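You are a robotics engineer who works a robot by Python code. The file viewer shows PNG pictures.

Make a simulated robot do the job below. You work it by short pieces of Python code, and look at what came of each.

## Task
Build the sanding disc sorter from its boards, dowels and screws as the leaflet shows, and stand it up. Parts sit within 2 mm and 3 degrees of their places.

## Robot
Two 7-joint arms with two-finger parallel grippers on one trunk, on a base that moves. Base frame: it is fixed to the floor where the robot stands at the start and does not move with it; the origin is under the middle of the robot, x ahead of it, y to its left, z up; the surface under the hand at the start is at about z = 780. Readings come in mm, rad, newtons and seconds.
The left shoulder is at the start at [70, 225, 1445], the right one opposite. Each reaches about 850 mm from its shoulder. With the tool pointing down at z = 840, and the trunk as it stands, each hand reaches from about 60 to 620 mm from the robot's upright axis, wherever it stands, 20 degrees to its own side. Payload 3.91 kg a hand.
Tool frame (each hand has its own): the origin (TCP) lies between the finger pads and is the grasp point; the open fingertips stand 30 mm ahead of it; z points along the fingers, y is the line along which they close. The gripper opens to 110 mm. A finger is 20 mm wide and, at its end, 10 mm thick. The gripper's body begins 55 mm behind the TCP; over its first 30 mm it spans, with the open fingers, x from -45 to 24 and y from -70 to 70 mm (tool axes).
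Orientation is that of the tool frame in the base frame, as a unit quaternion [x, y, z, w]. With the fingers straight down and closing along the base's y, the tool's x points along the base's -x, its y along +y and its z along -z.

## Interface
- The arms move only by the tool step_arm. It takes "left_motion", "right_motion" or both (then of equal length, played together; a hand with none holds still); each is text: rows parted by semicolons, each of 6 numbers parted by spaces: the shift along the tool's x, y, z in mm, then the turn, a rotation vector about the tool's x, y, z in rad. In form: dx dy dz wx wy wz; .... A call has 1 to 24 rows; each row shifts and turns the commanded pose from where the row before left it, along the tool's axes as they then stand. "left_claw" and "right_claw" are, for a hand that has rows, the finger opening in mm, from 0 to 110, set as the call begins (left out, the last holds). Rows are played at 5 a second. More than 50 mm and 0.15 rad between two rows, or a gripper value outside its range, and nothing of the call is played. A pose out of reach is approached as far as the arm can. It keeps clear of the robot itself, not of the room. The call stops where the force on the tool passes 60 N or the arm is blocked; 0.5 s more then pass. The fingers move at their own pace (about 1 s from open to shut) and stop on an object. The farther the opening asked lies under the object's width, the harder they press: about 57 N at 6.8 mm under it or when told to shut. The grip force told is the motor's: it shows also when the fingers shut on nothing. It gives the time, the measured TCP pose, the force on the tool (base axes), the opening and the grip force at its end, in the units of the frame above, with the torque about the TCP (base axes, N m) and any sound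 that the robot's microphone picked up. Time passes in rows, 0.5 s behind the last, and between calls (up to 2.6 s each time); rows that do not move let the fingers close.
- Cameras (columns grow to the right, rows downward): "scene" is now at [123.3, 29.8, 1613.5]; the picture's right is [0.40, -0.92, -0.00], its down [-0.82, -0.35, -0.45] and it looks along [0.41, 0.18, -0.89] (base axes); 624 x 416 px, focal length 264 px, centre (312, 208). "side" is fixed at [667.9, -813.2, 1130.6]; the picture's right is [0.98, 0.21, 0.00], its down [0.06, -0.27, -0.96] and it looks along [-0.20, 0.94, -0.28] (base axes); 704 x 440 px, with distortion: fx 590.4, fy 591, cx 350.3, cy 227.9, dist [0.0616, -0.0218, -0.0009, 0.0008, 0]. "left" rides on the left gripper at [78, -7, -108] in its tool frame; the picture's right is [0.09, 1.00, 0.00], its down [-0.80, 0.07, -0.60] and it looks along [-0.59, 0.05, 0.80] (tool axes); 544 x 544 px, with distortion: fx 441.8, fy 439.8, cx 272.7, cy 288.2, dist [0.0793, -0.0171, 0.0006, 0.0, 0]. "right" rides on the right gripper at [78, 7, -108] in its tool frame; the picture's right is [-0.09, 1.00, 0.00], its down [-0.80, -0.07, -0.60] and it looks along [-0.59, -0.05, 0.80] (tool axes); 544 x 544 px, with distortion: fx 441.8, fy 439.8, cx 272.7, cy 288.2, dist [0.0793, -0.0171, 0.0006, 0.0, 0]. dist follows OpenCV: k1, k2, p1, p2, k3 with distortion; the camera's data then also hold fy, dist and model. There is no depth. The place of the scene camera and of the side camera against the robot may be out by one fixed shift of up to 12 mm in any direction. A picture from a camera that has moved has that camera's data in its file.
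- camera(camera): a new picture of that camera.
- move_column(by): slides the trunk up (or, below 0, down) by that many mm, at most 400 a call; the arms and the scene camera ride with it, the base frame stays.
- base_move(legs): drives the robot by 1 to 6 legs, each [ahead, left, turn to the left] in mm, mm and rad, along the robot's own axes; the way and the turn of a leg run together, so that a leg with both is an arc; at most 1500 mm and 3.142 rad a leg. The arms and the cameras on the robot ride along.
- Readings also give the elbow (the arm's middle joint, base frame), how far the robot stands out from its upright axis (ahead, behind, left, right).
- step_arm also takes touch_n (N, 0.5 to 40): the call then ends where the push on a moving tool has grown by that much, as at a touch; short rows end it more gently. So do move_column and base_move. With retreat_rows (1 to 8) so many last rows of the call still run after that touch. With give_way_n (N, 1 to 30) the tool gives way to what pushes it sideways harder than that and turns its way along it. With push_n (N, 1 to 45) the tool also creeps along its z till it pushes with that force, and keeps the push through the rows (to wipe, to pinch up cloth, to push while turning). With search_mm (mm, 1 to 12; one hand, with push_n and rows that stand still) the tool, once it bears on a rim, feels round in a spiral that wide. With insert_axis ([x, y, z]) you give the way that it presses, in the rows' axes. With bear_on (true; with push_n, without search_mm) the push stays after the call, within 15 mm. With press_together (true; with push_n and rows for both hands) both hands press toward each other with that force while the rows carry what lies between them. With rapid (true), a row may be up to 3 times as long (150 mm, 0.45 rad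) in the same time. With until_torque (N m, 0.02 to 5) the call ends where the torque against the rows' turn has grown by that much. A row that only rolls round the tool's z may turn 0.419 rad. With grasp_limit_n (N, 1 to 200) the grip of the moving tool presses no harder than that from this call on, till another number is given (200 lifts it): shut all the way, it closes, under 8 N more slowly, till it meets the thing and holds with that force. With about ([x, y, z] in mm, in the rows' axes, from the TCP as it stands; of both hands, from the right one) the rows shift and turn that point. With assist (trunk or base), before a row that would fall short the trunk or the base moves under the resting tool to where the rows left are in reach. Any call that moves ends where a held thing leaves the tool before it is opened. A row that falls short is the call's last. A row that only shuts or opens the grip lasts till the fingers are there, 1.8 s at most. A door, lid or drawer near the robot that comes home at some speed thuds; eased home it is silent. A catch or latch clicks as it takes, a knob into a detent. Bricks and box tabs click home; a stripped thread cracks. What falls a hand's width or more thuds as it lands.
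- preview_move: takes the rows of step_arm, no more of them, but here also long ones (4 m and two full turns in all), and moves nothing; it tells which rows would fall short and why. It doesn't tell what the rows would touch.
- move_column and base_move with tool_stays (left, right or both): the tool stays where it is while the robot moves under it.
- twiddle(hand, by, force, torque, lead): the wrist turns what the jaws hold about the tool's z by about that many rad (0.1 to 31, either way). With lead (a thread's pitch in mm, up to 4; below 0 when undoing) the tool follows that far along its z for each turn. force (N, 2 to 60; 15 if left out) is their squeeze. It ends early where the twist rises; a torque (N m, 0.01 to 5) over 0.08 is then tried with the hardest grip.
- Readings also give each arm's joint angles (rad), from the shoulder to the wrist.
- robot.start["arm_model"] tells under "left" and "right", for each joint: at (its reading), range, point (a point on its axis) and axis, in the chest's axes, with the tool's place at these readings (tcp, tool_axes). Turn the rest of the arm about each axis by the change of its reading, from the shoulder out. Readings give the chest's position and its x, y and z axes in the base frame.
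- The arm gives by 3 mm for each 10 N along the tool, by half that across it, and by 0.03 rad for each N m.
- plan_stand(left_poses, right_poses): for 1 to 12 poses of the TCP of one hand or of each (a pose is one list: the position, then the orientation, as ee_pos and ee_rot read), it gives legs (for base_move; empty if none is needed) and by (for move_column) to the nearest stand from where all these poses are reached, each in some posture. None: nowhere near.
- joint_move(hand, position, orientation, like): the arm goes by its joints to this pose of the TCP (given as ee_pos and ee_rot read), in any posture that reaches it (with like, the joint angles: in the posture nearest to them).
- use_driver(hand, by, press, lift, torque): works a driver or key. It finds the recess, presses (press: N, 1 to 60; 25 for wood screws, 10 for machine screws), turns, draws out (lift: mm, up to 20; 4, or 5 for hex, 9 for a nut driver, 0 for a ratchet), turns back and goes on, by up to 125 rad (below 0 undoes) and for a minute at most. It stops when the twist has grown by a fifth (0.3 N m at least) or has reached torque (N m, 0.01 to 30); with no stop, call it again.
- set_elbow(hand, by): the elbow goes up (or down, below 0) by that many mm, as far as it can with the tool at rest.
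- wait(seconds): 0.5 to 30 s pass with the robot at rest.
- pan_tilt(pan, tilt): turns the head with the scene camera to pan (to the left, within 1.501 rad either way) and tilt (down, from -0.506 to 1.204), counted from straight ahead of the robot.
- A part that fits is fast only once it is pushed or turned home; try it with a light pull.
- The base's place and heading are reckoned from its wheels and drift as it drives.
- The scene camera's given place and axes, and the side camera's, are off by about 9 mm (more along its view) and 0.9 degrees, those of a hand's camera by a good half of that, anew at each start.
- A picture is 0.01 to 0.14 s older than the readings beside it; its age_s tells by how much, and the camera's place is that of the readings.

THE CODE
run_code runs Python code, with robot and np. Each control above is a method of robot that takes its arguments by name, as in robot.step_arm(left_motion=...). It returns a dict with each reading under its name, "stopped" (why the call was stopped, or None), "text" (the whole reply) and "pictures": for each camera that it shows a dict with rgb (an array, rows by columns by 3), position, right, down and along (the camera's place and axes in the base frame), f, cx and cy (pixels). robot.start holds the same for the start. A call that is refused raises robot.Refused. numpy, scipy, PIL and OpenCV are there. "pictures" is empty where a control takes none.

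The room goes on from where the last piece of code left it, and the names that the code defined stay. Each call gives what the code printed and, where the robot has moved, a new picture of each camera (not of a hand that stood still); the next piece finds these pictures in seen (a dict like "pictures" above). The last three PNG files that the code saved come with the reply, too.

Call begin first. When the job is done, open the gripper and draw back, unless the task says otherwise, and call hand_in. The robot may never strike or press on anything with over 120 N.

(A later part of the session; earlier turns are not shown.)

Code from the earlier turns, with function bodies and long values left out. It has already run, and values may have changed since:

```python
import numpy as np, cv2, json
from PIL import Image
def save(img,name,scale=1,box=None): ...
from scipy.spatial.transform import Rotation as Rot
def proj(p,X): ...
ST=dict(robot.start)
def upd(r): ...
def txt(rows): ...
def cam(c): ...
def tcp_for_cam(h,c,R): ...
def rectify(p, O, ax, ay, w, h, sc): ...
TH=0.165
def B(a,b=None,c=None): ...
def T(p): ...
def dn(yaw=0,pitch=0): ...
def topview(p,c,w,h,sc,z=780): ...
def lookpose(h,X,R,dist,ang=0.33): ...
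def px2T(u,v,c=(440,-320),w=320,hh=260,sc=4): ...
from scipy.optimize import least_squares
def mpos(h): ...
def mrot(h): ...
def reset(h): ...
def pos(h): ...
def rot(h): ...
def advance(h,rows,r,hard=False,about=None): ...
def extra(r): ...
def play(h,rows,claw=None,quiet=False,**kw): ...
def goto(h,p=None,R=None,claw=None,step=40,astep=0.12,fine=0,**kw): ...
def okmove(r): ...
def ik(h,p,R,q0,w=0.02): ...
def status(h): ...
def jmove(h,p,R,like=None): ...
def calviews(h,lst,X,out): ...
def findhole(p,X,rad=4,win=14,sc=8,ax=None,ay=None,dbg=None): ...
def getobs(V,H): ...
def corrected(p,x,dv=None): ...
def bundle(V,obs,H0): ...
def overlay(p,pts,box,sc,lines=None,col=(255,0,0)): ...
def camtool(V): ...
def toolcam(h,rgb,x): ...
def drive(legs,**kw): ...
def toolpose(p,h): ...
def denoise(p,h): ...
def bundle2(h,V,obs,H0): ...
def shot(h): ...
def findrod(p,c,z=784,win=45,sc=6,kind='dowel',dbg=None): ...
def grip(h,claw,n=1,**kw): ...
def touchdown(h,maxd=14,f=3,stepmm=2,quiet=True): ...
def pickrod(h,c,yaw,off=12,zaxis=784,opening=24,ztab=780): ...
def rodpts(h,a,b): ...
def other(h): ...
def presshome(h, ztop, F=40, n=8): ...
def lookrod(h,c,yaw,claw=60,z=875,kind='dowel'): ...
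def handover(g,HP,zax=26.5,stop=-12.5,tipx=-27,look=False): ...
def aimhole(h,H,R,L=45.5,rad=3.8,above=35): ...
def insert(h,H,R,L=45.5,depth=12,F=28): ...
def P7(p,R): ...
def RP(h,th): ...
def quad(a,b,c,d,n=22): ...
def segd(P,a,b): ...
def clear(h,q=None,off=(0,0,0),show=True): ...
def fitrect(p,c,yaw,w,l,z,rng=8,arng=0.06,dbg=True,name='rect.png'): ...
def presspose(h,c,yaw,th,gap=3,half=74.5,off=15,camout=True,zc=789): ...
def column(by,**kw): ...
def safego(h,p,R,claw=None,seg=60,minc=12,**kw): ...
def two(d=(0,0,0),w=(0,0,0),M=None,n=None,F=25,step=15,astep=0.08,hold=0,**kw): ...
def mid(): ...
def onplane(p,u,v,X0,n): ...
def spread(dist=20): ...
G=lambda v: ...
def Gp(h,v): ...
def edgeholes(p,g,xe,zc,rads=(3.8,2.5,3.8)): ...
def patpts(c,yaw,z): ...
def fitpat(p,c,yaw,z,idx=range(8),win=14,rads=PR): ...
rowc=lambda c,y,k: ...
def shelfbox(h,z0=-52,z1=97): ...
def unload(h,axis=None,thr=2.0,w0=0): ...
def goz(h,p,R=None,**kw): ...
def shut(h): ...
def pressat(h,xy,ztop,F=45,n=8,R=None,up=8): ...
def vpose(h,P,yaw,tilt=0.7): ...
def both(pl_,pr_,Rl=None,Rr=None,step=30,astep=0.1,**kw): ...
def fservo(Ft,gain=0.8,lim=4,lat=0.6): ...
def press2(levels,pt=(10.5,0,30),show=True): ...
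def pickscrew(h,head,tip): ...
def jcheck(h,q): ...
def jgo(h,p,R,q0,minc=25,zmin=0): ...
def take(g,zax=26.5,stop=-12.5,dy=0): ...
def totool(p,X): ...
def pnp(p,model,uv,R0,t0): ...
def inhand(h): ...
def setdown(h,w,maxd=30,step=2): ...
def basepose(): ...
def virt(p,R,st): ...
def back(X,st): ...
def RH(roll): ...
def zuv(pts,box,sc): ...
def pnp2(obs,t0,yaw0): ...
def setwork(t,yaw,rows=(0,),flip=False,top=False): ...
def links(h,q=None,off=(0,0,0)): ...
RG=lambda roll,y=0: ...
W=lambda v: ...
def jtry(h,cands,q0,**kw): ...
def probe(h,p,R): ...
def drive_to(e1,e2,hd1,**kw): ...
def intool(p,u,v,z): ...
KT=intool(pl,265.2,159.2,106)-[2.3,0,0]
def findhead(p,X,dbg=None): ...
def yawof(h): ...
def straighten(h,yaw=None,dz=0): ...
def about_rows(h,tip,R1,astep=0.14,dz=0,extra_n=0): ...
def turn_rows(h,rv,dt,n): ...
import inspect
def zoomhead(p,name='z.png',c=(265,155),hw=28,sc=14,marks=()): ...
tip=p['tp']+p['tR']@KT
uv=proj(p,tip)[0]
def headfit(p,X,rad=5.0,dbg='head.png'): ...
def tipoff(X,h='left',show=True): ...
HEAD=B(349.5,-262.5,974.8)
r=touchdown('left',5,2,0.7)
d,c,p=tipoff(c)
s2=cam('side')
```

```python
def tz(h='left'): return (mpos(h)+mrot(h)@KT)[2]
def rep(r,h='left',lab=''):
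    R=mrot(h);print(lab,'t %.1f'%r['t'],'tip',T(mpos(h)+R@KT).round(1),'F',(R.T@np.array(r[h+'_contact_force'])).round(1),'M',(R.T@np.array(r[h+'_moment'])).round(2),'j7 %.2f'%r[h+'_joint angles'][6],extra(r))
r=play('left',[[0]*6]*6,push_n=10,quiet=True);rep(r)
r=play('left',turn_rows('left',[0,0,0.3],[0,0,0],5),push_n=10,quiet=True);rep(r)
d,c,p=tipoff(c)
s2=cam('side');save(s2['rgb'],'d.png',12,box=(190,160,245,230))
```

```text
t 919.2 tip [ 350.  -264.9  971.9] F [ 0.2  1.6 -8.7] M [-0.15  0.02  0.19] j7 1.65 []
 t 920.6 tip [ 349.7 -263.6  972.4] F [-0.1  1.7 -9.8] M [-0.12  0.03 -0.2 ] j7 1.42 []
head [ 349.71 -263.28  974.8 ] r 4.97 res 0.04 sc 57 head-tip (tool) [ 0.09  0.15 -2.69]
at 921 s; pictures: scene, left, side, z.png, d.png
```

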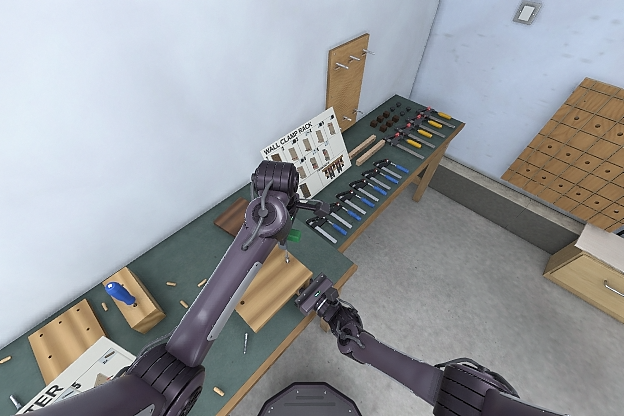

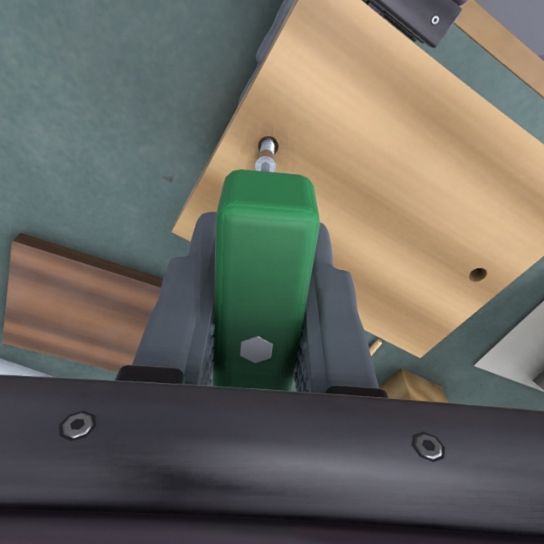

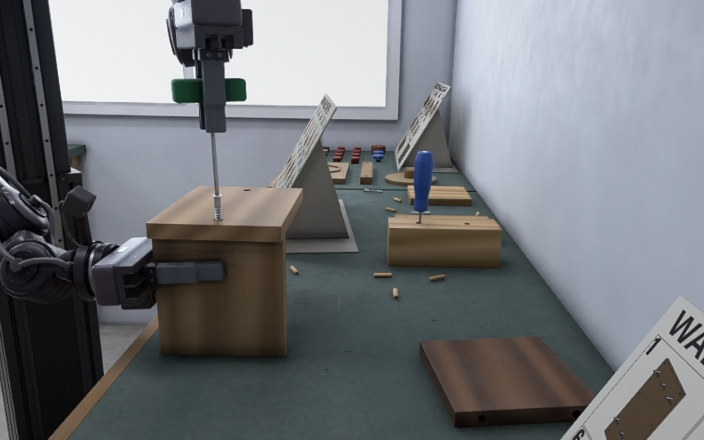

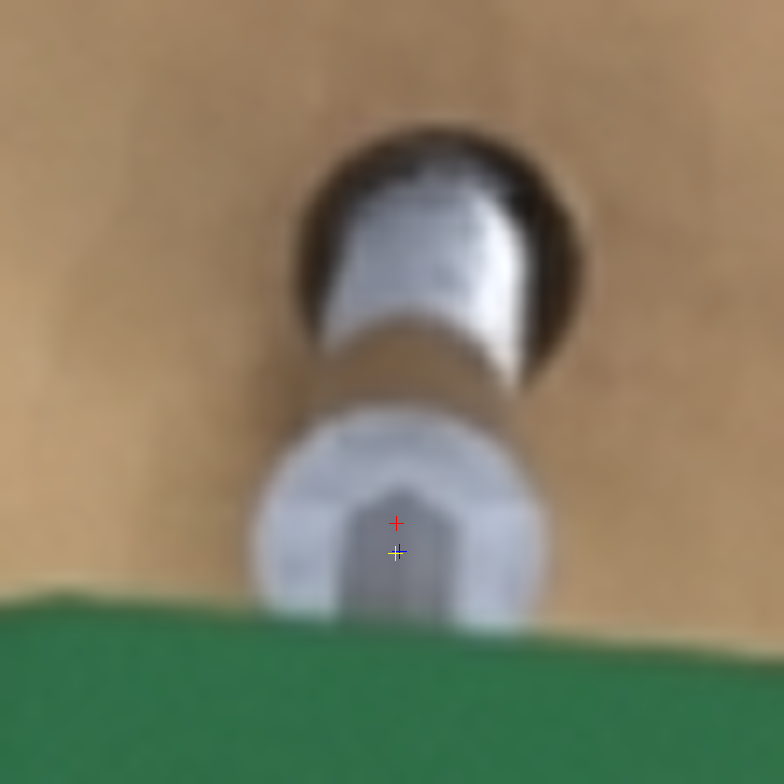

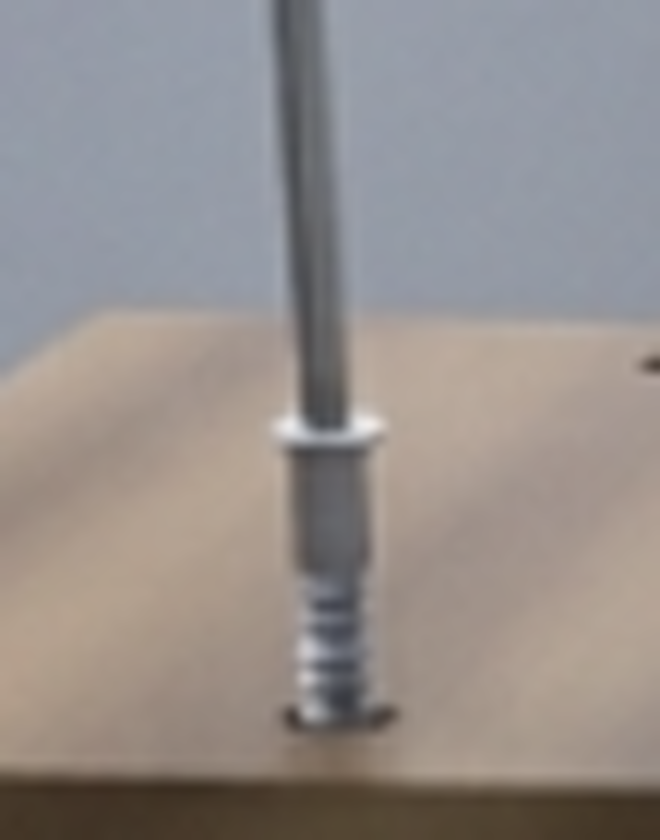

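```python
print(intool(p,256,349.3,-22) if True else '')
r=play('left',[[0]*6]*4,push_n=20,quiet=True);rep(r)
r=play('left',turn_rows('left',[0,0,1.0],[0,0,0],8),push_n=20,quiet=True);rep(r)
status('left');status('right')
d,c,p=tipoff(c)
s2=cam('side');save(s2['rgb'],'d.png',12,box=(190,160,245,230))
```

```text
[ -0.57  -0.05 -22.  ]
 t 921.9 tip [ 349.4 -265.1  971.7] F [ -0.4   1.8 -22.3] M [-0.17 -0.01 -0.17] j7 1.42 []
 t 924.1 tip [ 349.4 -265.1  971.4] F [  2.2   0.5 -18.4] M [-0.07  0.2  -0.19] j7 0.66 []
left T [ 348.25 -263.48 1077.4 ] q [0.232, -0.096, -0.361, 1.695, -0.009, -1.937, 0.66] elb [ 218.   60. 1156.] F [-1.5  1.7 18.4] M [0.16 0.13 0.19] gap 21.3 56.8
right T [ 325.88 -263.3   888.57] q [0.23, 0.066, -1.082, 0.628, 0.403, 0.855, -2.604] elb [ -91. -225. 1151.] F [  1.1  -0.6 -13.3] M [-0.14 -0.44 -0.21] gap 17.5 57.2
head [ 349.16 -264.98  974.8 ] r 4.98 res 0.04 sc 56 head-tip (tool) [ 0.21  0.21 -3.09]
at 924 s; pictures: scene, left, side, z.png, d.png
```

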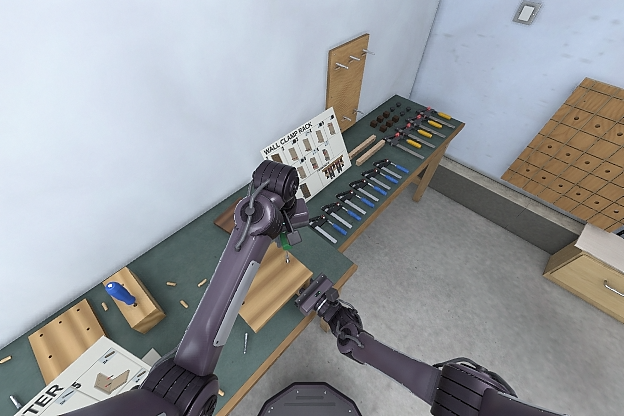

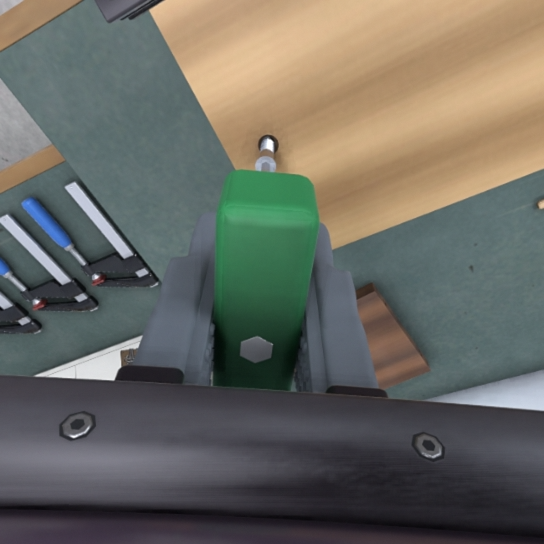

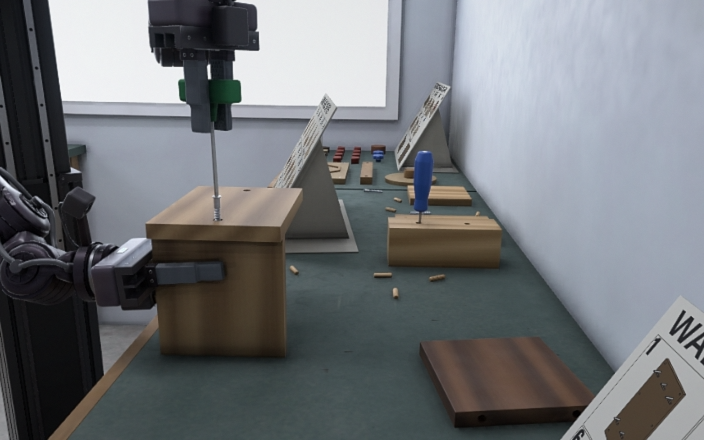

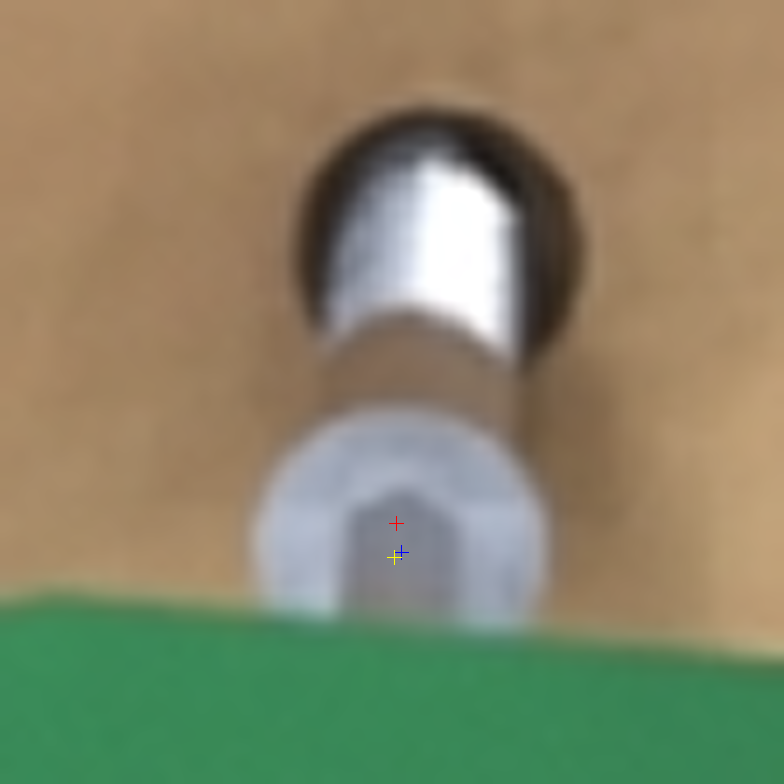

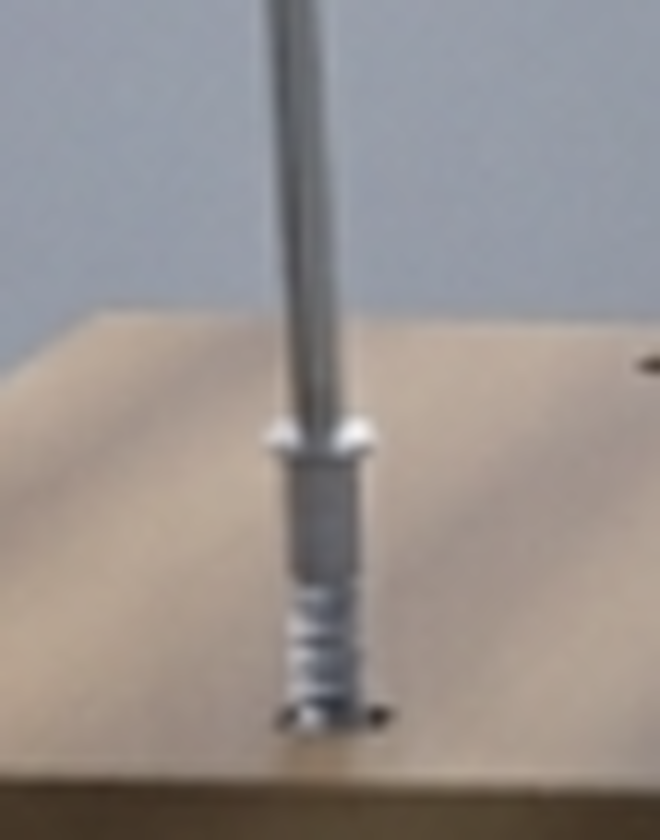

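```python
KD=2.7
def engaged(h,X):
    """how deep the key stands in the head, from the picture alone (if it is on the axis), and its side offset"""
    p=shot(h);c,rr,res,sc=headfit(p,X);uv=proj(p,c)[0]
    Y=totool(p,onplane(p,uv[0],uv[1],p['tp']+p['tR']@KT,p['tR'][:,0]))
    return KT[2]-Y[2],Y[1]-KT[1],c,p
def ftool(r,h): return mrot(h).T@np.array(r[h+'_contact_force']),mrot(h).T@np.array(r[h+'_moment'])
SC=dict(head=None,turn=0.)
def vert(h,yaw): return dn(yaw,0)
def relift(h,y1,up=5.0,bl=0.04):
    """ease the twist and the push, draw out, roll to yaw y1 and stand upright there"""
    F,M=ftool(ST,h)
    rows=turn_rows(h,[0,0,-min(0.06,bl+abs(M[2])*0.03)],[0,0,max(0,-F[2])*0.33],2)
    r=play(h,rows+[[0,0,-up/2,0,0,0]]*2,quiet=True);reset(h)
    return r
def rollto(h,yaw,tip,astep=0.145):
    y0=SC['yaw'];dy=yaw-y0;R0=rot(h);n=int(max(1,np.ceil(abs(dy)/astep)))
    t0=Gp(h,KT);Ps=[];rows=[];R=R0;P=pos(h)
    Rerr=Rot.from_matrix(dn(y0).T@R0).as_rotvec()
    for i in range(1,n+1):
        R1=dn(y0+dy*i/n)@Rot.from_rotvec(Rerr*(1-i/n)).as_matrix();P1=t0+(np.array(tip)-t0)*i/n-R1@KT
        rows.append(np.r_[R.T@(P1-P),Rot.from_matrix(R.T@R1).as_rotvec()]);R,P=R1,P1
    return rows
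def curyaw(h,near):
    x=rot(h)[:,0];y=np.arctan2(-x[1],-x[0])-TH;return near+(y-near+np.pi)%(2*np.pi)-np.pi
def enter(h,X,tries=3,verbose=False):
    for k in range(tries):
        for i in range(3):
            p=shot(h);c,rr,res,sc=headfit(p,X);d=c-(p['tp']+p['tR']@KT)
            if verbose: print('   off',(p['tR'].T@d).round(2),'r %.2f'%rr)
            assert abs(rr-5)<0.35 and np.linalg.norm(d[:2])<5,(rr,d)
            e=np.linalg.norm(d[:2])
            if e>0.25: play(h,[np.r_[rot(h).T@np.array([d[0],d[1],0]),0,0,0]],quiet=True)
            if e<0.8: break
        gap=max(0,-d[2])
        r=play(h,[[0,0,(gap+0.5)/2,0,0,0]]*2,quiet=True)
        r=play(h,[[0]*6]*3+turn_rows(h,[0,0,0.1],[0,0,0],2),push_n=10,quiet=True)
        dep,dy,c,p=engaged(h,c)
        if verbose: print('   depth %.2f dy %.2f'%(dep,dy))
        if dep>1.9 and abs(dy)<0.5: return True,c
        r=play(h,turn_rows(h,[0,0,0.25],[0,0,0],4),push_n=10,quiet=True)
        dep,dy,c,p=engaged(h,c)
        print('   second look: depth %.2f dy %.2f'%(dep,dy))
        if dep>1.9 and abs(dy)<0.5: return True,c
        zoomhead(p);relift(h,0,up=3.0)
    return False,c
def cycle(h,y0,span,push=18,verbose=False,ut=None,turn=None):
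    """the key is in; take it out, go back to about yaw y0 by a multiple of 60 degrees, go in and turn"""
    SC['yaw']=curyaw(h,SC['yaw']);yend=SC['yaw']
    zh=tz(h)+KD;zh=zh if SC.get('zh') is None else 0.5*(zh+SC['zh'])
    X=np.r_[(mpos(h)+mrot(h)@KT)[:2],zh]
    k=int(np.floor((y0+0.25-yend)/(np.pi/3)));ys=yend+k*np.pi/3+0.05
    relift(h,0);SC['yaw']=curyaw(h,SC['yaw'])
    r=play(h,rollto(h,ys,np.r_[X[:2],zh+2.5]),quiet=True);assert okmove(r),extra(r)
    SC['yaw']=ys
    ok,c=enter(h,X+[0,0,SC.get('sag',0.5)],verbose=verbose);assert ok
    SC['yaw']=curyaw(h,SC['yaw']);y1=y0-span if turn is None else SC['yaw']-turn
    kw={} if ut is None else dict(until_torque=ut)
    n=int(np.ceil((SC['yaw']-y1)/0.145))
    r=play(h,turn_rows(h,[0,0,SC['yaw']-y1],[0,0,0],n),push_n=push,quiet=True,**kw)
    ye=curyaw(h,y1);did=ys-0.05-ye;SC['turn']+=did;SC['yaw']=ye;SC['zh']=zh-did*3/2/np.pi
    rep(r,h,'k %d turned %.2f (%.1f)'%(k,did,SC['turn']))
    return r
SC['yaw']=curyaw('left',-0.55);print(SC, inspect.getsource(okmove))
print(engaged('left',c)[:2])
r=cycle('left',1.6,2.2,verbose=True)
r=cycle('left',1.6,2.2,verbose=True)
status('right')
s2=cam('side');save(s2['rgb'],'d.png',12,box=(190,160,245,230))
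```

```text
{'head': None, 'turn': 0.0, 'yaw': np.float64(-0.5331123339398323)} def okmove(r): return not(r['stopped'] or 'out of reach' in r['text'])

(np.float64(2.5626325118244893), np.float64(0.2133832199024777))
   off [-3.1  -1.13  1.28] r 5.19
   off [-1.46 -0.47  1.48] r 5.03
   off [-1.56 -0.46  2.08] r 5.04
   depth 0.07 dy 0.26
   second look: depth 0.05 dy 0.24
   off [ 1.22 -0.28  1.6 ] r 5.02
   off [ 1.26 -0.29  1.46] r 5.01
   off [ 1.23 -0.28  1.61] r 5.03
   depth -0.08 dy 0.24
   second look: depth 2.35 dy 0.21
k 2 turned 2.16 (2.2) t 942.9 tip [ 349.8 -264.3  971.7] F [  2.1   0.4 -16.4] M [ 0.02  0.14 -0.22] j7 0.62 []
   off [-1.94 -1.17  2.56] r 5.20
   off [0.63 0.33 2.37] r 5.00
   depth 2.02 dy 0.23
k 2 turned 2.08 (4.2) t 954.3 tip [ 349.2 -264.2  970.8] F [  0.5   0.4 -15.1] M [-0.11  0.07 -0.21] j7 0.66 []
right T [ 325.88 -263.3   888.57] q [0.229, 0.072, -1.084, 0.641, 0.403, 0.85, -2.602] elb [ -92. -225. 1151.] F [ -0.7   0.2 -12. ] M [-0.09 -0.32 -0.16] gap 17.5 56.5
at 954 s; pictures: scene, side, z.png, d.png
```

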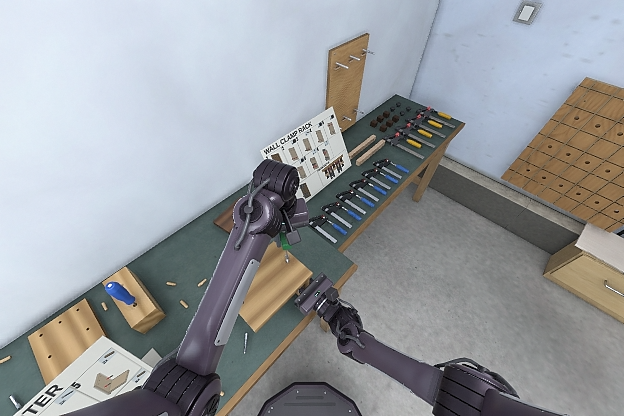

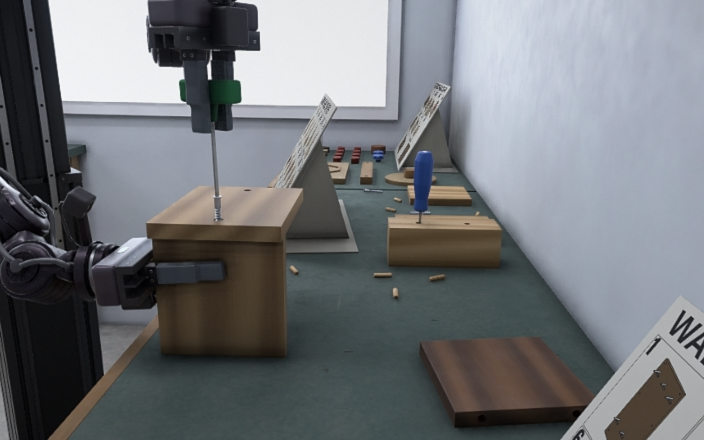

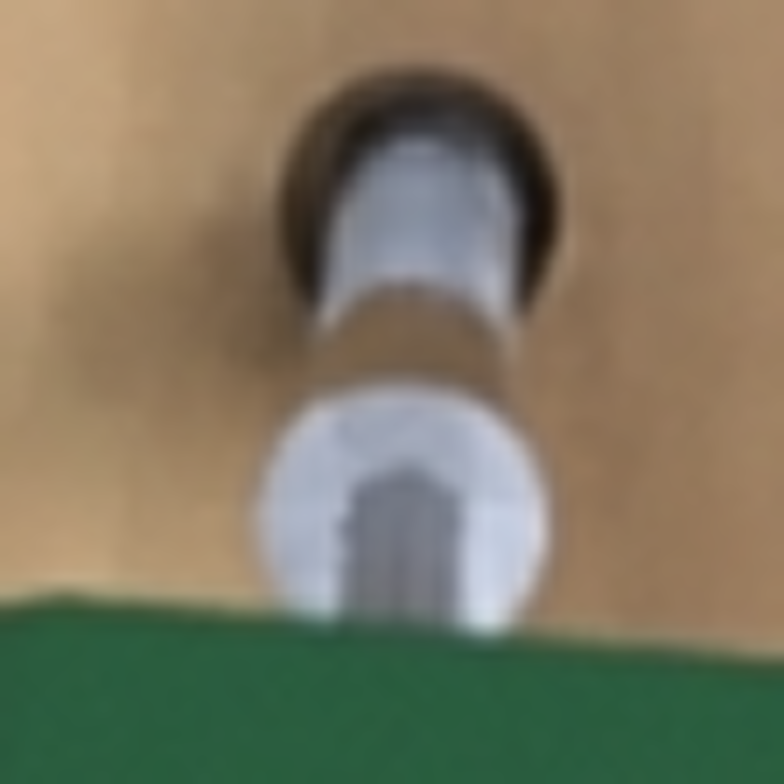

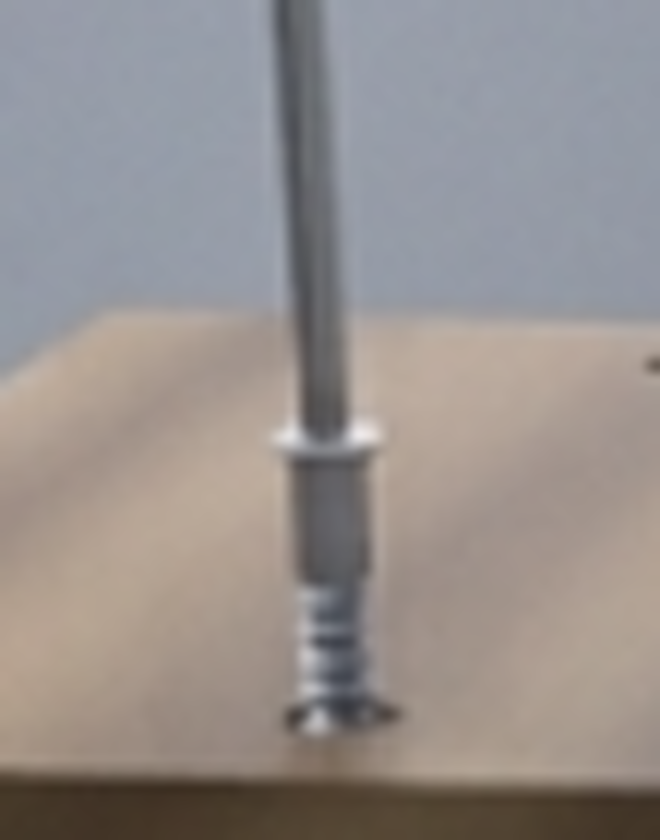

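```python
def sideim(box=(190,160,245,230),sc=8):
    s2=cam('side');im=s2['rgb'][box[1]:box[3],box[0]:box[2]];return cv2.resize(np.ascontiguousarray(im),None,fx=sc,fy=sc,interpolation=cv2.INTER_CUBIC)
ims=[sideim()]
h='left';rep(ST,h,'before');print(engaged(h,c)[:2])
r=relift(h,0);rep(r,h,'after lift');ims.append(sideim());print(engaged(h,c)[:2]);status('right')
r=upd(robot.wait(seconds=1));rep(r,h,'after wait');ims.append(sideim());print(engaged(h,c)[:2])
Image.fromarray(np.hstack(ims)).save('d.png')
```

```text
before t 954.3 tip [ 349.2 -264.2  970.8] F [  0.5   0.4 -15.1] M [-0.11  0.07 -0.21] j7 0.66 []
(np.float64(2.43595575371873), np.float64(0.22595817149399694))
after lift t 955.3 tip [ 349.6 -263.5  973.1] F [-1.8 -0.1  0.2] M [ 0.01 -0.16 -0.03] j7 0.68 []
(np.float64(2.12331248733679), np.float64(0.22859546043154072))
right T [ 325.88 -263.3   888.57] q [0.23, 0.087, -1.098, 0.667, 0.401, 0.831, -2.606] elb [ -95. -224. 1150.] F [-1.   1.6 -4.3] M [-0.31 -0.19  0.04] gap 17.5 56.7
after wait t 956.3 tip [ 349.2 -263.4  973.3] F [-1.4  0.7  0.1] M [-0.02 -0.15 -0.02] j7 0.68 []
(np.float64(1.3070427960156508), np.float64(0.22249712496681046))
at 956 s; pictures: scene, right, side, d.png
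```

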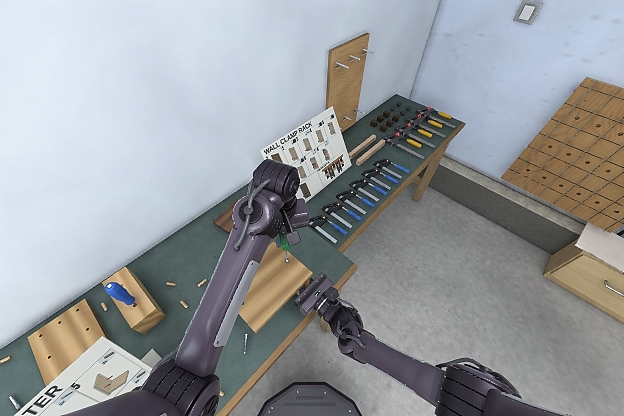

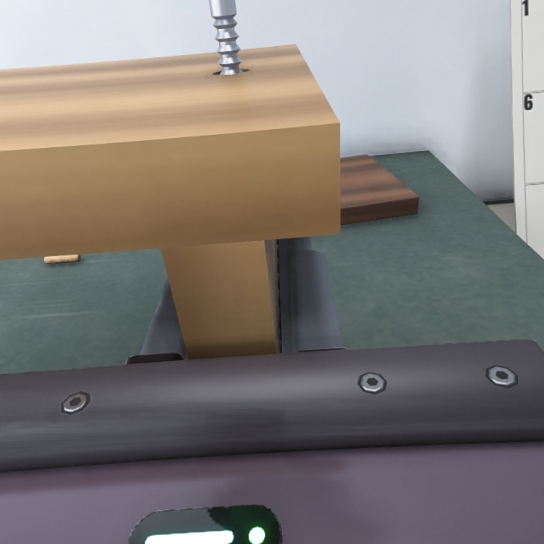

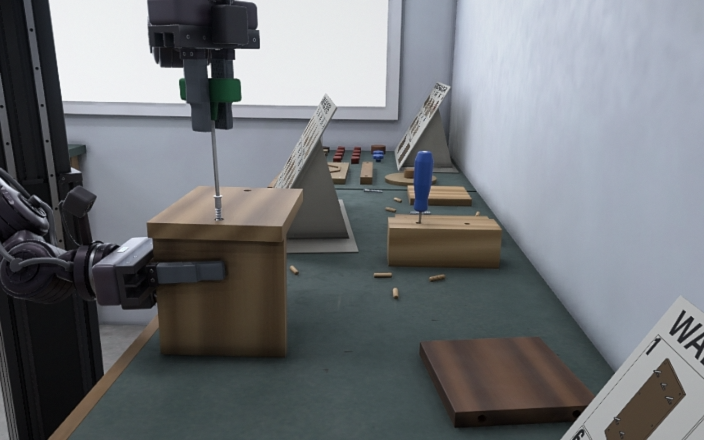

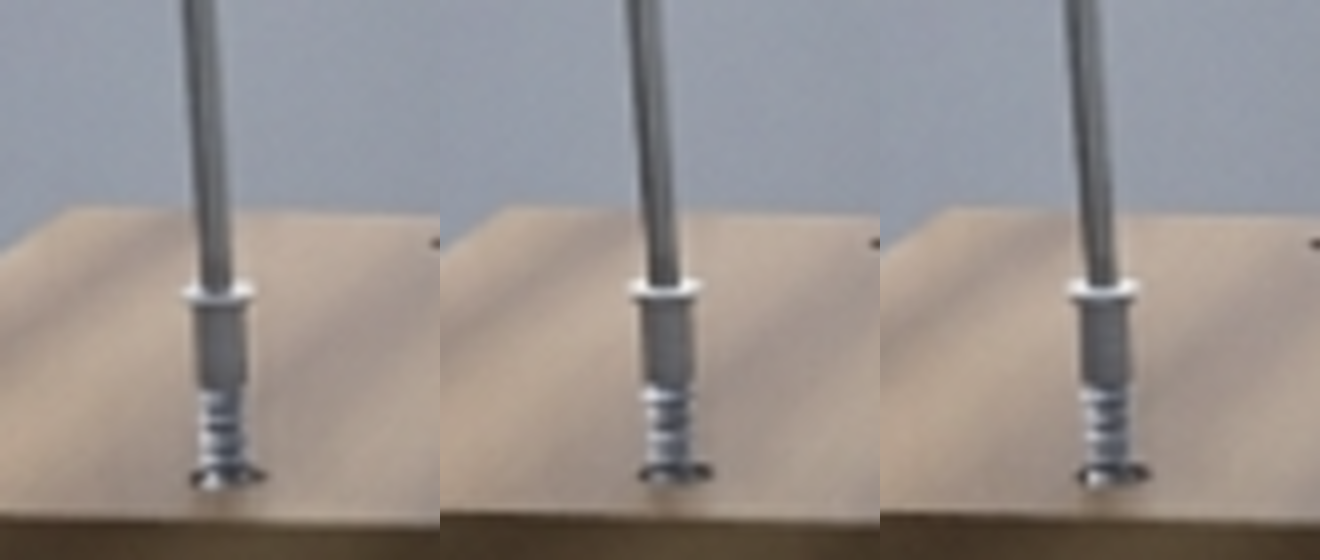

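```python
def relift(h,y1=0,up=6.0,bl=0.02):
    F,M=ftool(ST,h);z0=tz(h)
    rows=turn_rows(h,[0,0,-min(0.06,bl+abs(M[2])*0.03)],[0,0,max(0,-F[2])*0.5],2) if -F[2]>3 else []
    r=play(h,rows+[[0,0,-up/2,0,0,0]]*2,quiet=True);reset(h)
    for i in range(3):
        if tz(h)-z0>up-1.2: break
        r=play(h,[[0,0,-(up-(tz(h)-z0)),0,0,0]],quiet=True);reset(h)
    return r
def cycle(h,y0,span,push=15,verbose=False,ut=None,turn=None,inside=True):
    SC['yaw']=curyaw(h,SC['yaw']);yend=SC['yaw']
    if inside:
        zh=tz(h)+KD+SC.get('sag',0.8);zh=zh if SC.get('zh') is None else 0.5*(zh+SC['zh'])
    else: zh=SC['zh']
    k=int(np.floor((y0+0.25-yend)/(np.pi/3)));ys=yend+k*np.pi/3+SC.get('lead',0.06)
    relift(h,0,up=6.5);SC['yaw']=curyaw(h,SC['yaw'])
    X=np.r_[(mpos(h)+mrot(h)@KT)[:2],zh]
    if SC.get('xy') is not None: X[:2]=SC['xy']
    if verbose: print('   lifted: tip-zh %.1f'%(tz(h)-zh),'pic',np.round(engaged(h,X)[:2],2))
    r=play(h,rollto(h,ys,np.r_[X[:2],zh+3.0]),quiet=True);assert okmove(r),extra(r)
    SC['yaw']=ys
    ok,c=enter(h,X,verbose=verbose);assert ok
    SC['xy']=c[:2]
    SC['yaw']=curyaw(h,SC['yaw']);y1=y0-span if turn is None else SC['yaw']-turn
    kw={} if ut is None else dict(until_torque=ut)
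    n=int(np.ceil((SC['yaw']-y1)/0.145))
    r=play(h,turn_rows(h,[0,0,SC['yaw']-y1],[0,0,0],n),push_n=push,quiet=True,**kw)
    ye=curyaw(h,y1);did=ys-0.06-ye;SC['turn']+=did;SC['yaw']=ye;SC['zh']=zh-did*3/2/np.pi
    rep(r,h,'k %d turned %.2f (%.1f)'%(k,did,SC['turn']))
    return r
SC['zh']=974.2
r=cycle('left',1.6,2.2,verbose=True,inside=False)
r=cycle('left',1.6,2.2,verbose=True)
r=cycle('left',1.6,2.2,verbose=True)
Image.fromarray(sideim(sc=12)).save('d.png')
```

```text
lifted: tip-zh 4.6 pic [1.13 0.14]
   off [-0.54 -0.22  3.26] r 4.99
   depth 2.43 dy 0.26
k 2 turned 2.14 (6.4) t 966.3 tip [ 348.8 -264.5  970. ] F [  0.7   0.8 -13.5] M [-0.02  0.13 -0.24] j7 0.65 []
   lifted: tip-zh 3.6 pic [2.51 0.28]
   off [ 1.02 -1.35  2.95] r 5.03
   off [0.85 0.27 2.67] r 4.98
   off [-0.14  0.21  3.31] r 4.98
   depth 2.41 dy 0.25
k 2 turned 2.09 (8.5) t 977.1 tip [ 349.6 -264.1  969.1] F [  2.    0.9 -13.4] M [-0.09  0.12 -0.29] j7 0.64 []
   lifted: tip-zh 3.7 pic [1.5  1.15]
   off [1.25 1.02 3.7 ] r 5.03
   off [0.83 0.91 3.27] r 5.01
   off [ 0.29 -0.02  3.37] r 4.99
   depth 2.41 dy 0.27
k 2 turned 2.09 (10.6) t 988.4 tip [ 350.4 -264.1  969.1] F [  0.5   2.  -14.2] M [-0.23  0.02 -0.33] j7 0.63 []
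at 988 s; pictures: scene, right, left, side, d.png
```

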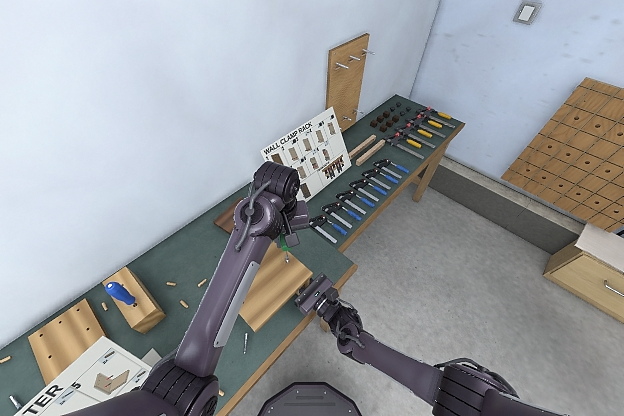

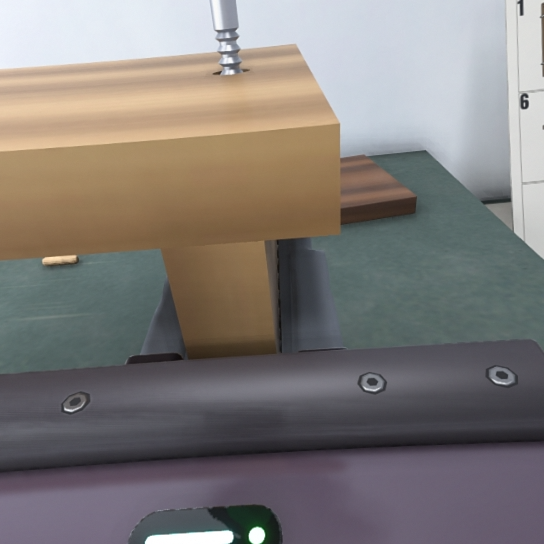

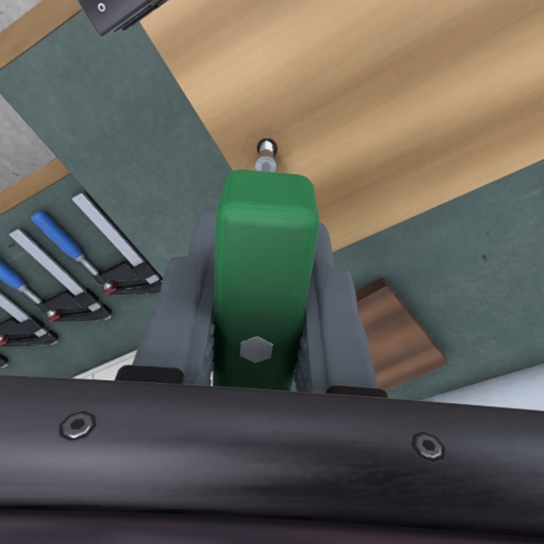

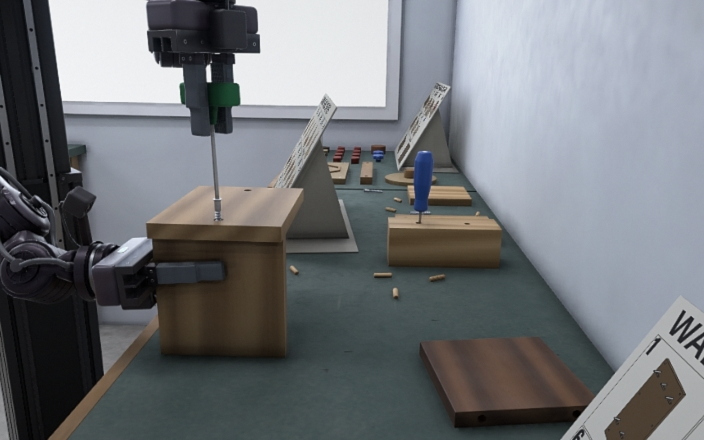

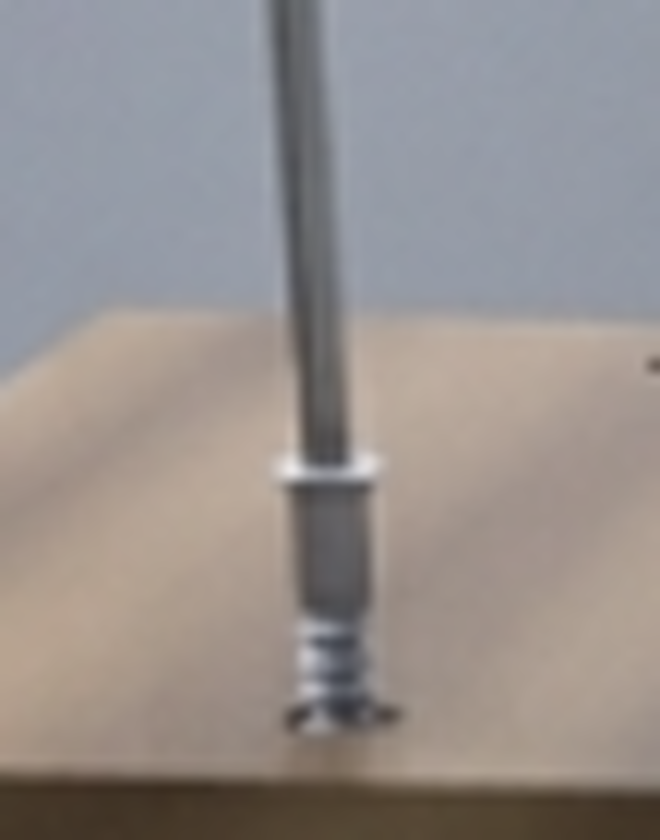

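```python
import time
def run(h,n,y0=1.6,span=2.2,zstop=950.5,tmax=1.3,other='right',**kw):
    t0=time.time()
    for i in range(n):
        r=cycle(h,y0,span,**kw);F,M=ftool(r,h)
        if not okmove(r) or abs(M[2])>tmax or SC['zh']<zstop: break
    print('zh %.1f'%SC['zh'],'real %.0f s'%(time.time()-t0))
    if other: status(other)
    return r
r=run('left',7)
Image.fromarray(sideim(sc=12)).save('d.png')
```

```text
k 2 turned 2.09 (12.7) t 999.5 tip [ 350.  -264.5  967.7] F [  1.8   1.1 -14.8] M [-0.06  0.11 -0.36] j7 0.61 []
k 2 turned 2.09 (14.8) t 1010.1 tip [ 349.6 -265.2  966.4] F [  1.4   0.5 -11.9] M [-0.01  0.16 -0.38] j7 0.59 []
k 2 turned 2.10 (16.8) t 1021.4 tip [ 350.6 -265.3  965.7] F [  1.9   0.9 -13. ] M [-0.05  0.19 -0.39] j7 0.60 []
k 2 turned 2.10 (18.9) t 1033.2 tip [ 348.2 -264.   964.4] F [  2.4   0.3 -15.4] M [-0.05  0.29 -0.42] j7 0.59 []
k 2 turned 2.10 (21.0) t 1044.9 tip [ 348.8 -264.7  963.1] F [  2.4   0.7 -13.6] M [-0.01  0.16 -0.45] j7 0.58 []
k 2 turned 2.09 (23.1) t 1056.1 tip [ 349.7 -264.1  961.7] F [  1.6   0.6 -12.3] M [-0.04  0.14 -0.49] j7 0.58 []
k 2 turned 2.09 (25.2) t 1067.4 tip [ 348.4 -264.5  960.8] F [  0.3  -0.9 -14.2] M [ 0.    0.1  -0.58] j7 0.58 []
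zh 964.5 real 192 s
right T [ 325.88 -263.3   888.57] q [0.225, 0.077, -1.087, 0.656, 0.408, 0.833, -2.604] elb [ -95. -222. 1148.] F [  0.2   0.7 -11. ] M [-0.16 -0.36 -0.4 ] gap 17.5 57.4
at 1067 s; pictures: scene, left, side, d.png
```

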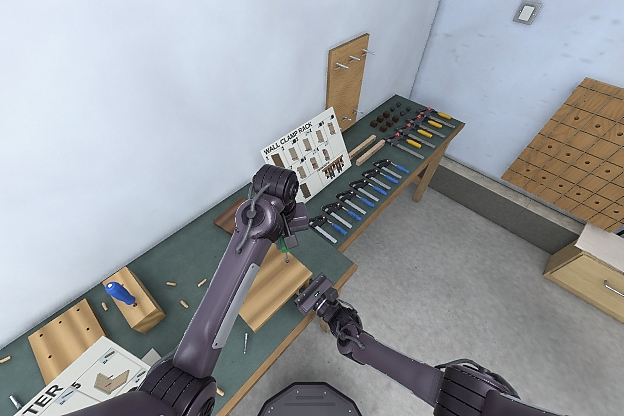

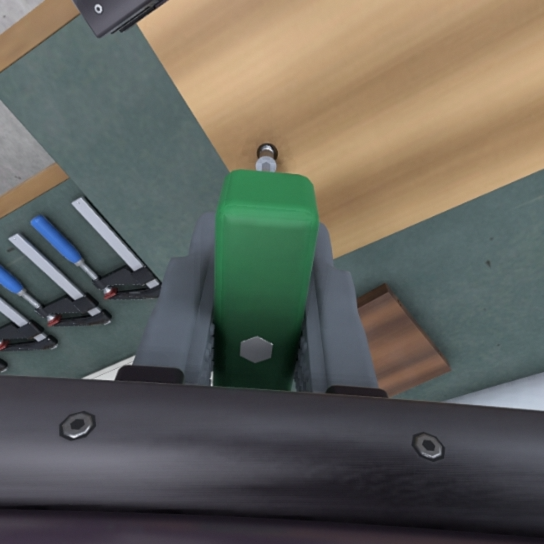

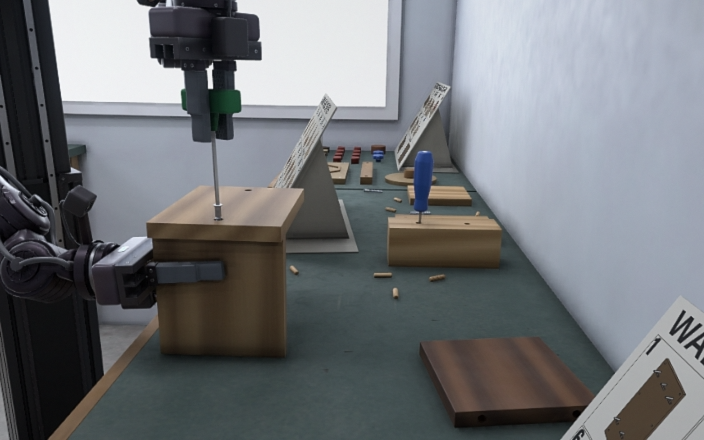

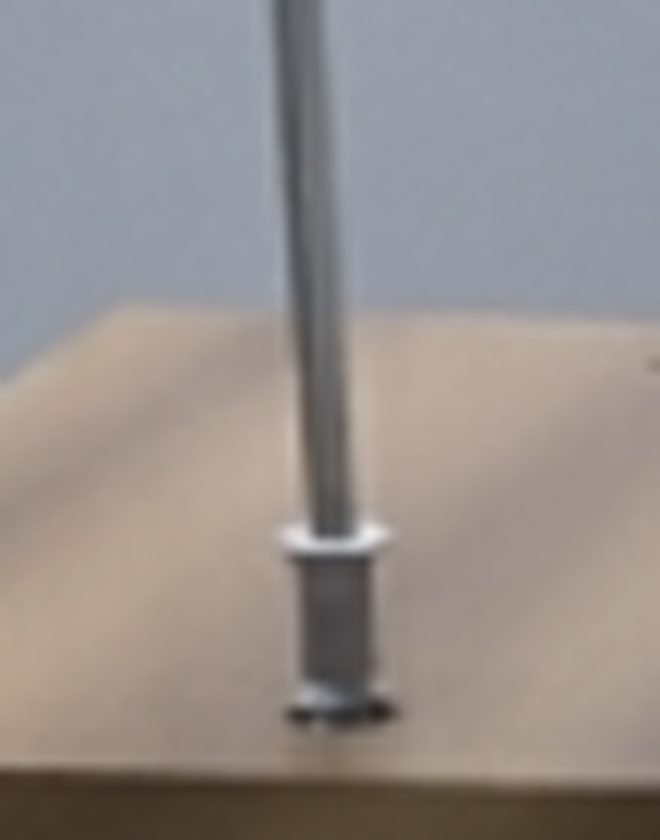

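```python
rows=turn_rows('left',[0,0,-3.25],[0,0,6],23)
pv=robot.preview_move(left_motion=txt(rows));print(pv['text'][:600])
r=run('left',8)
Image.fromarray(sideim(sc=12)).save('d.png')
```

```text
left hand would fall short: row 23 (row 23: joint 6, 7 at its end (1 is at the shoulder); short by 2.0 mm and 0.122 rad; another posture of the arm reaches the last pose; with assist the robot looks for a place from which the rows are in reach)
k 2 turned 2.09 (27.3) t 1078.3 tip [ 350.  -264.8  959.4] F [  2.4  -1.1 -14.6] M [ 0.04  0.28 -0.61] j7 0.58 []
k 2 turned 2.10 (29.4) t 1089.2 tip [ 349.1 -264.5  959. ] F [  1.1   1.  -15.6] M [-0.09  0.12 -0.57] j7 0.57 []
k 2 turned 2.10 (31.5) t 1099.3 tip [ 350.3 -264.9  958.9] F [  2.3  -1.8 -14.3] M [ 0.1   0.18 -0.65] j7 0.57 []
k 2 turned 2.09 (33.6) t 1110.2 tip [ 349.2 -264.5  957.3] F [  2.7   1.2 -12.4] M [-0.03  0.18 -0.65] j7 0.58 []
k 2 turned 2.10 (35.7) t 1120.6 tip [ 348.7 -265.1  955.7] F [  0.9  -0.4 -13.8] M [ 0.08  0.16 -0.66] j7 0.58 []
k 2 turned 2.09 (37.8) t 1131.6 tip [ 350.1 -265.3  955.8] F [  1.8  -0.  -13.9] M [-0.06  0.18 -0.74] j7 0.59 []
k 2 turned 2.10 (39.9) t 1141.8 tip [ 349.7 -265.8  954.8] F [  1.8   1.  -14.1] M [-0.01  0.18 -0.76] j7 0.58 []
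k 2 turned 2.09 (42.0) t 1153.5 tip [ 349.4 -264.6  953.1] F [  2.3  -1.3 -13. ] M [ 0.1   0.19 -0.77] j7 0.58 []
zh 957.1 real 215 s
right T [ 325.88 -263.3   888.57] q [0.225, 0.08, -1.089, 0.663, 0.408, 0.822, -2.604] elb [ -94. -224. 1149.] F [-0.1  1.3 -9.9] M [-0.12 -0.28 -0.55] gap 17.5 57.0
at 1154 s; pictures: scene, left, side, d.png
```

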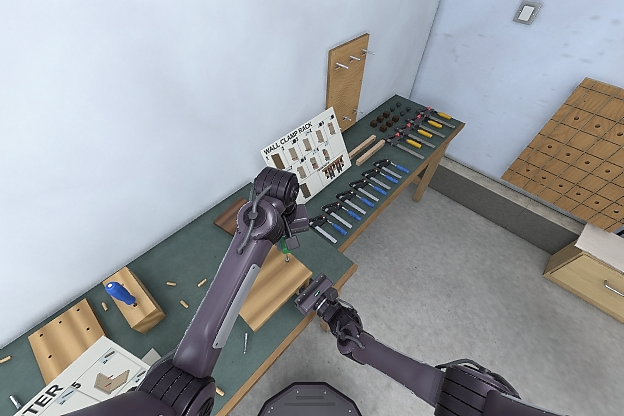

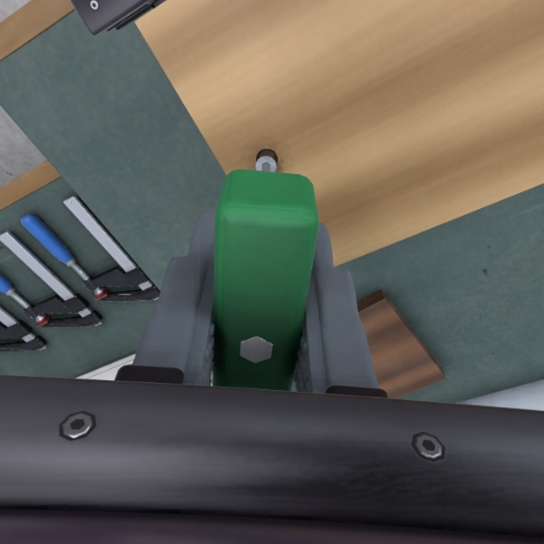

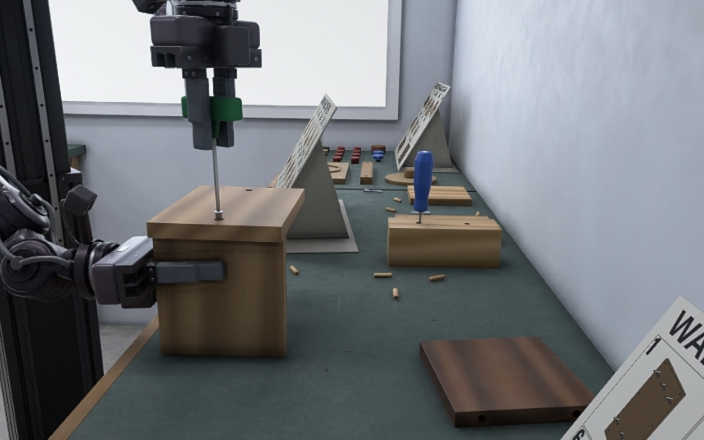

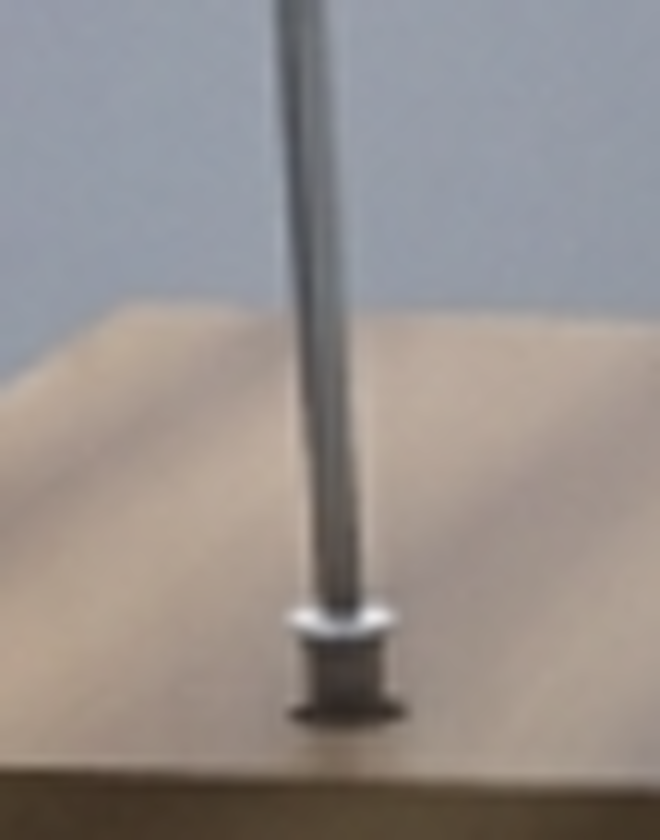

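```python
r=run('left',6)
status('left')
Image.fromarray(sideim(sc=12)).save('d.png')
```

```text
k 2 turned 2.10 (44.1) t 1165.0 tip [ 349.6 -265.   952.3] F [  1.6   0.  -15.1] M [ 0.05  0.21 -0.84] j7 0.57 []
k 2 turned 2.09 (46.2) t 1176.2 tip [ 348.3 -264.3  951. ] F [  2.   -0.1 -14. ] M [ 0.03  0.13 -0.84] j7 0.57 []
k 2 turned 2.10 (48.3) t 1187.7 tip [ 349.8 -264.1  950.1] F [  0.4  -0.7 -14.2] M [ 0.    0.03 -0.9 ] j7 0.58 []
k 2 turned 2.08 (50.4) t 1197.8 tip [ 349.5 -264.3  948.2] F [  0.5   1.  -11.9] M [-0.1   0.13 -0.89] j7 0.59 []
k 2 turned 2.10 (52.5) t 1209.1 tip [ 349.6 -263.4  947.8] F [  0.9   1.5 -14.8] M [-0.02  0.17 -0.98] j7 0.58 []
k 2 turned 2.10 (54.5) t 1220.0 tip [ 349.5 -265.4  947.7] F [  1.5  -0.1 -13.8] M [-0.01  0.15 -0.98] j7 0.58 []
zh 950.2 real 144 s
right T [ 325.88 -263.3   888.57] q [0.223, 0.08, -1.089, 0.663, 0.407, 0.824, -2.601] elb [ -95. -222. 1147.] F [ -0.6   2.2 -10.8] M [ 0.05 -0.29 -0.75] gap 17.5 57.0
left T [ 347.83 -263.61 1053.7 ] q [0.213, -0.075, -0.384, 1.656, 0.03, -1.874, 0.579] elb [ 219.   65. 1153.] F [-1.4  0.8 13.8] M [0.09 0.13 0.98] gap 21.3 57.1
at 1220 s; pictures: scene, right, left, side, d.png
```

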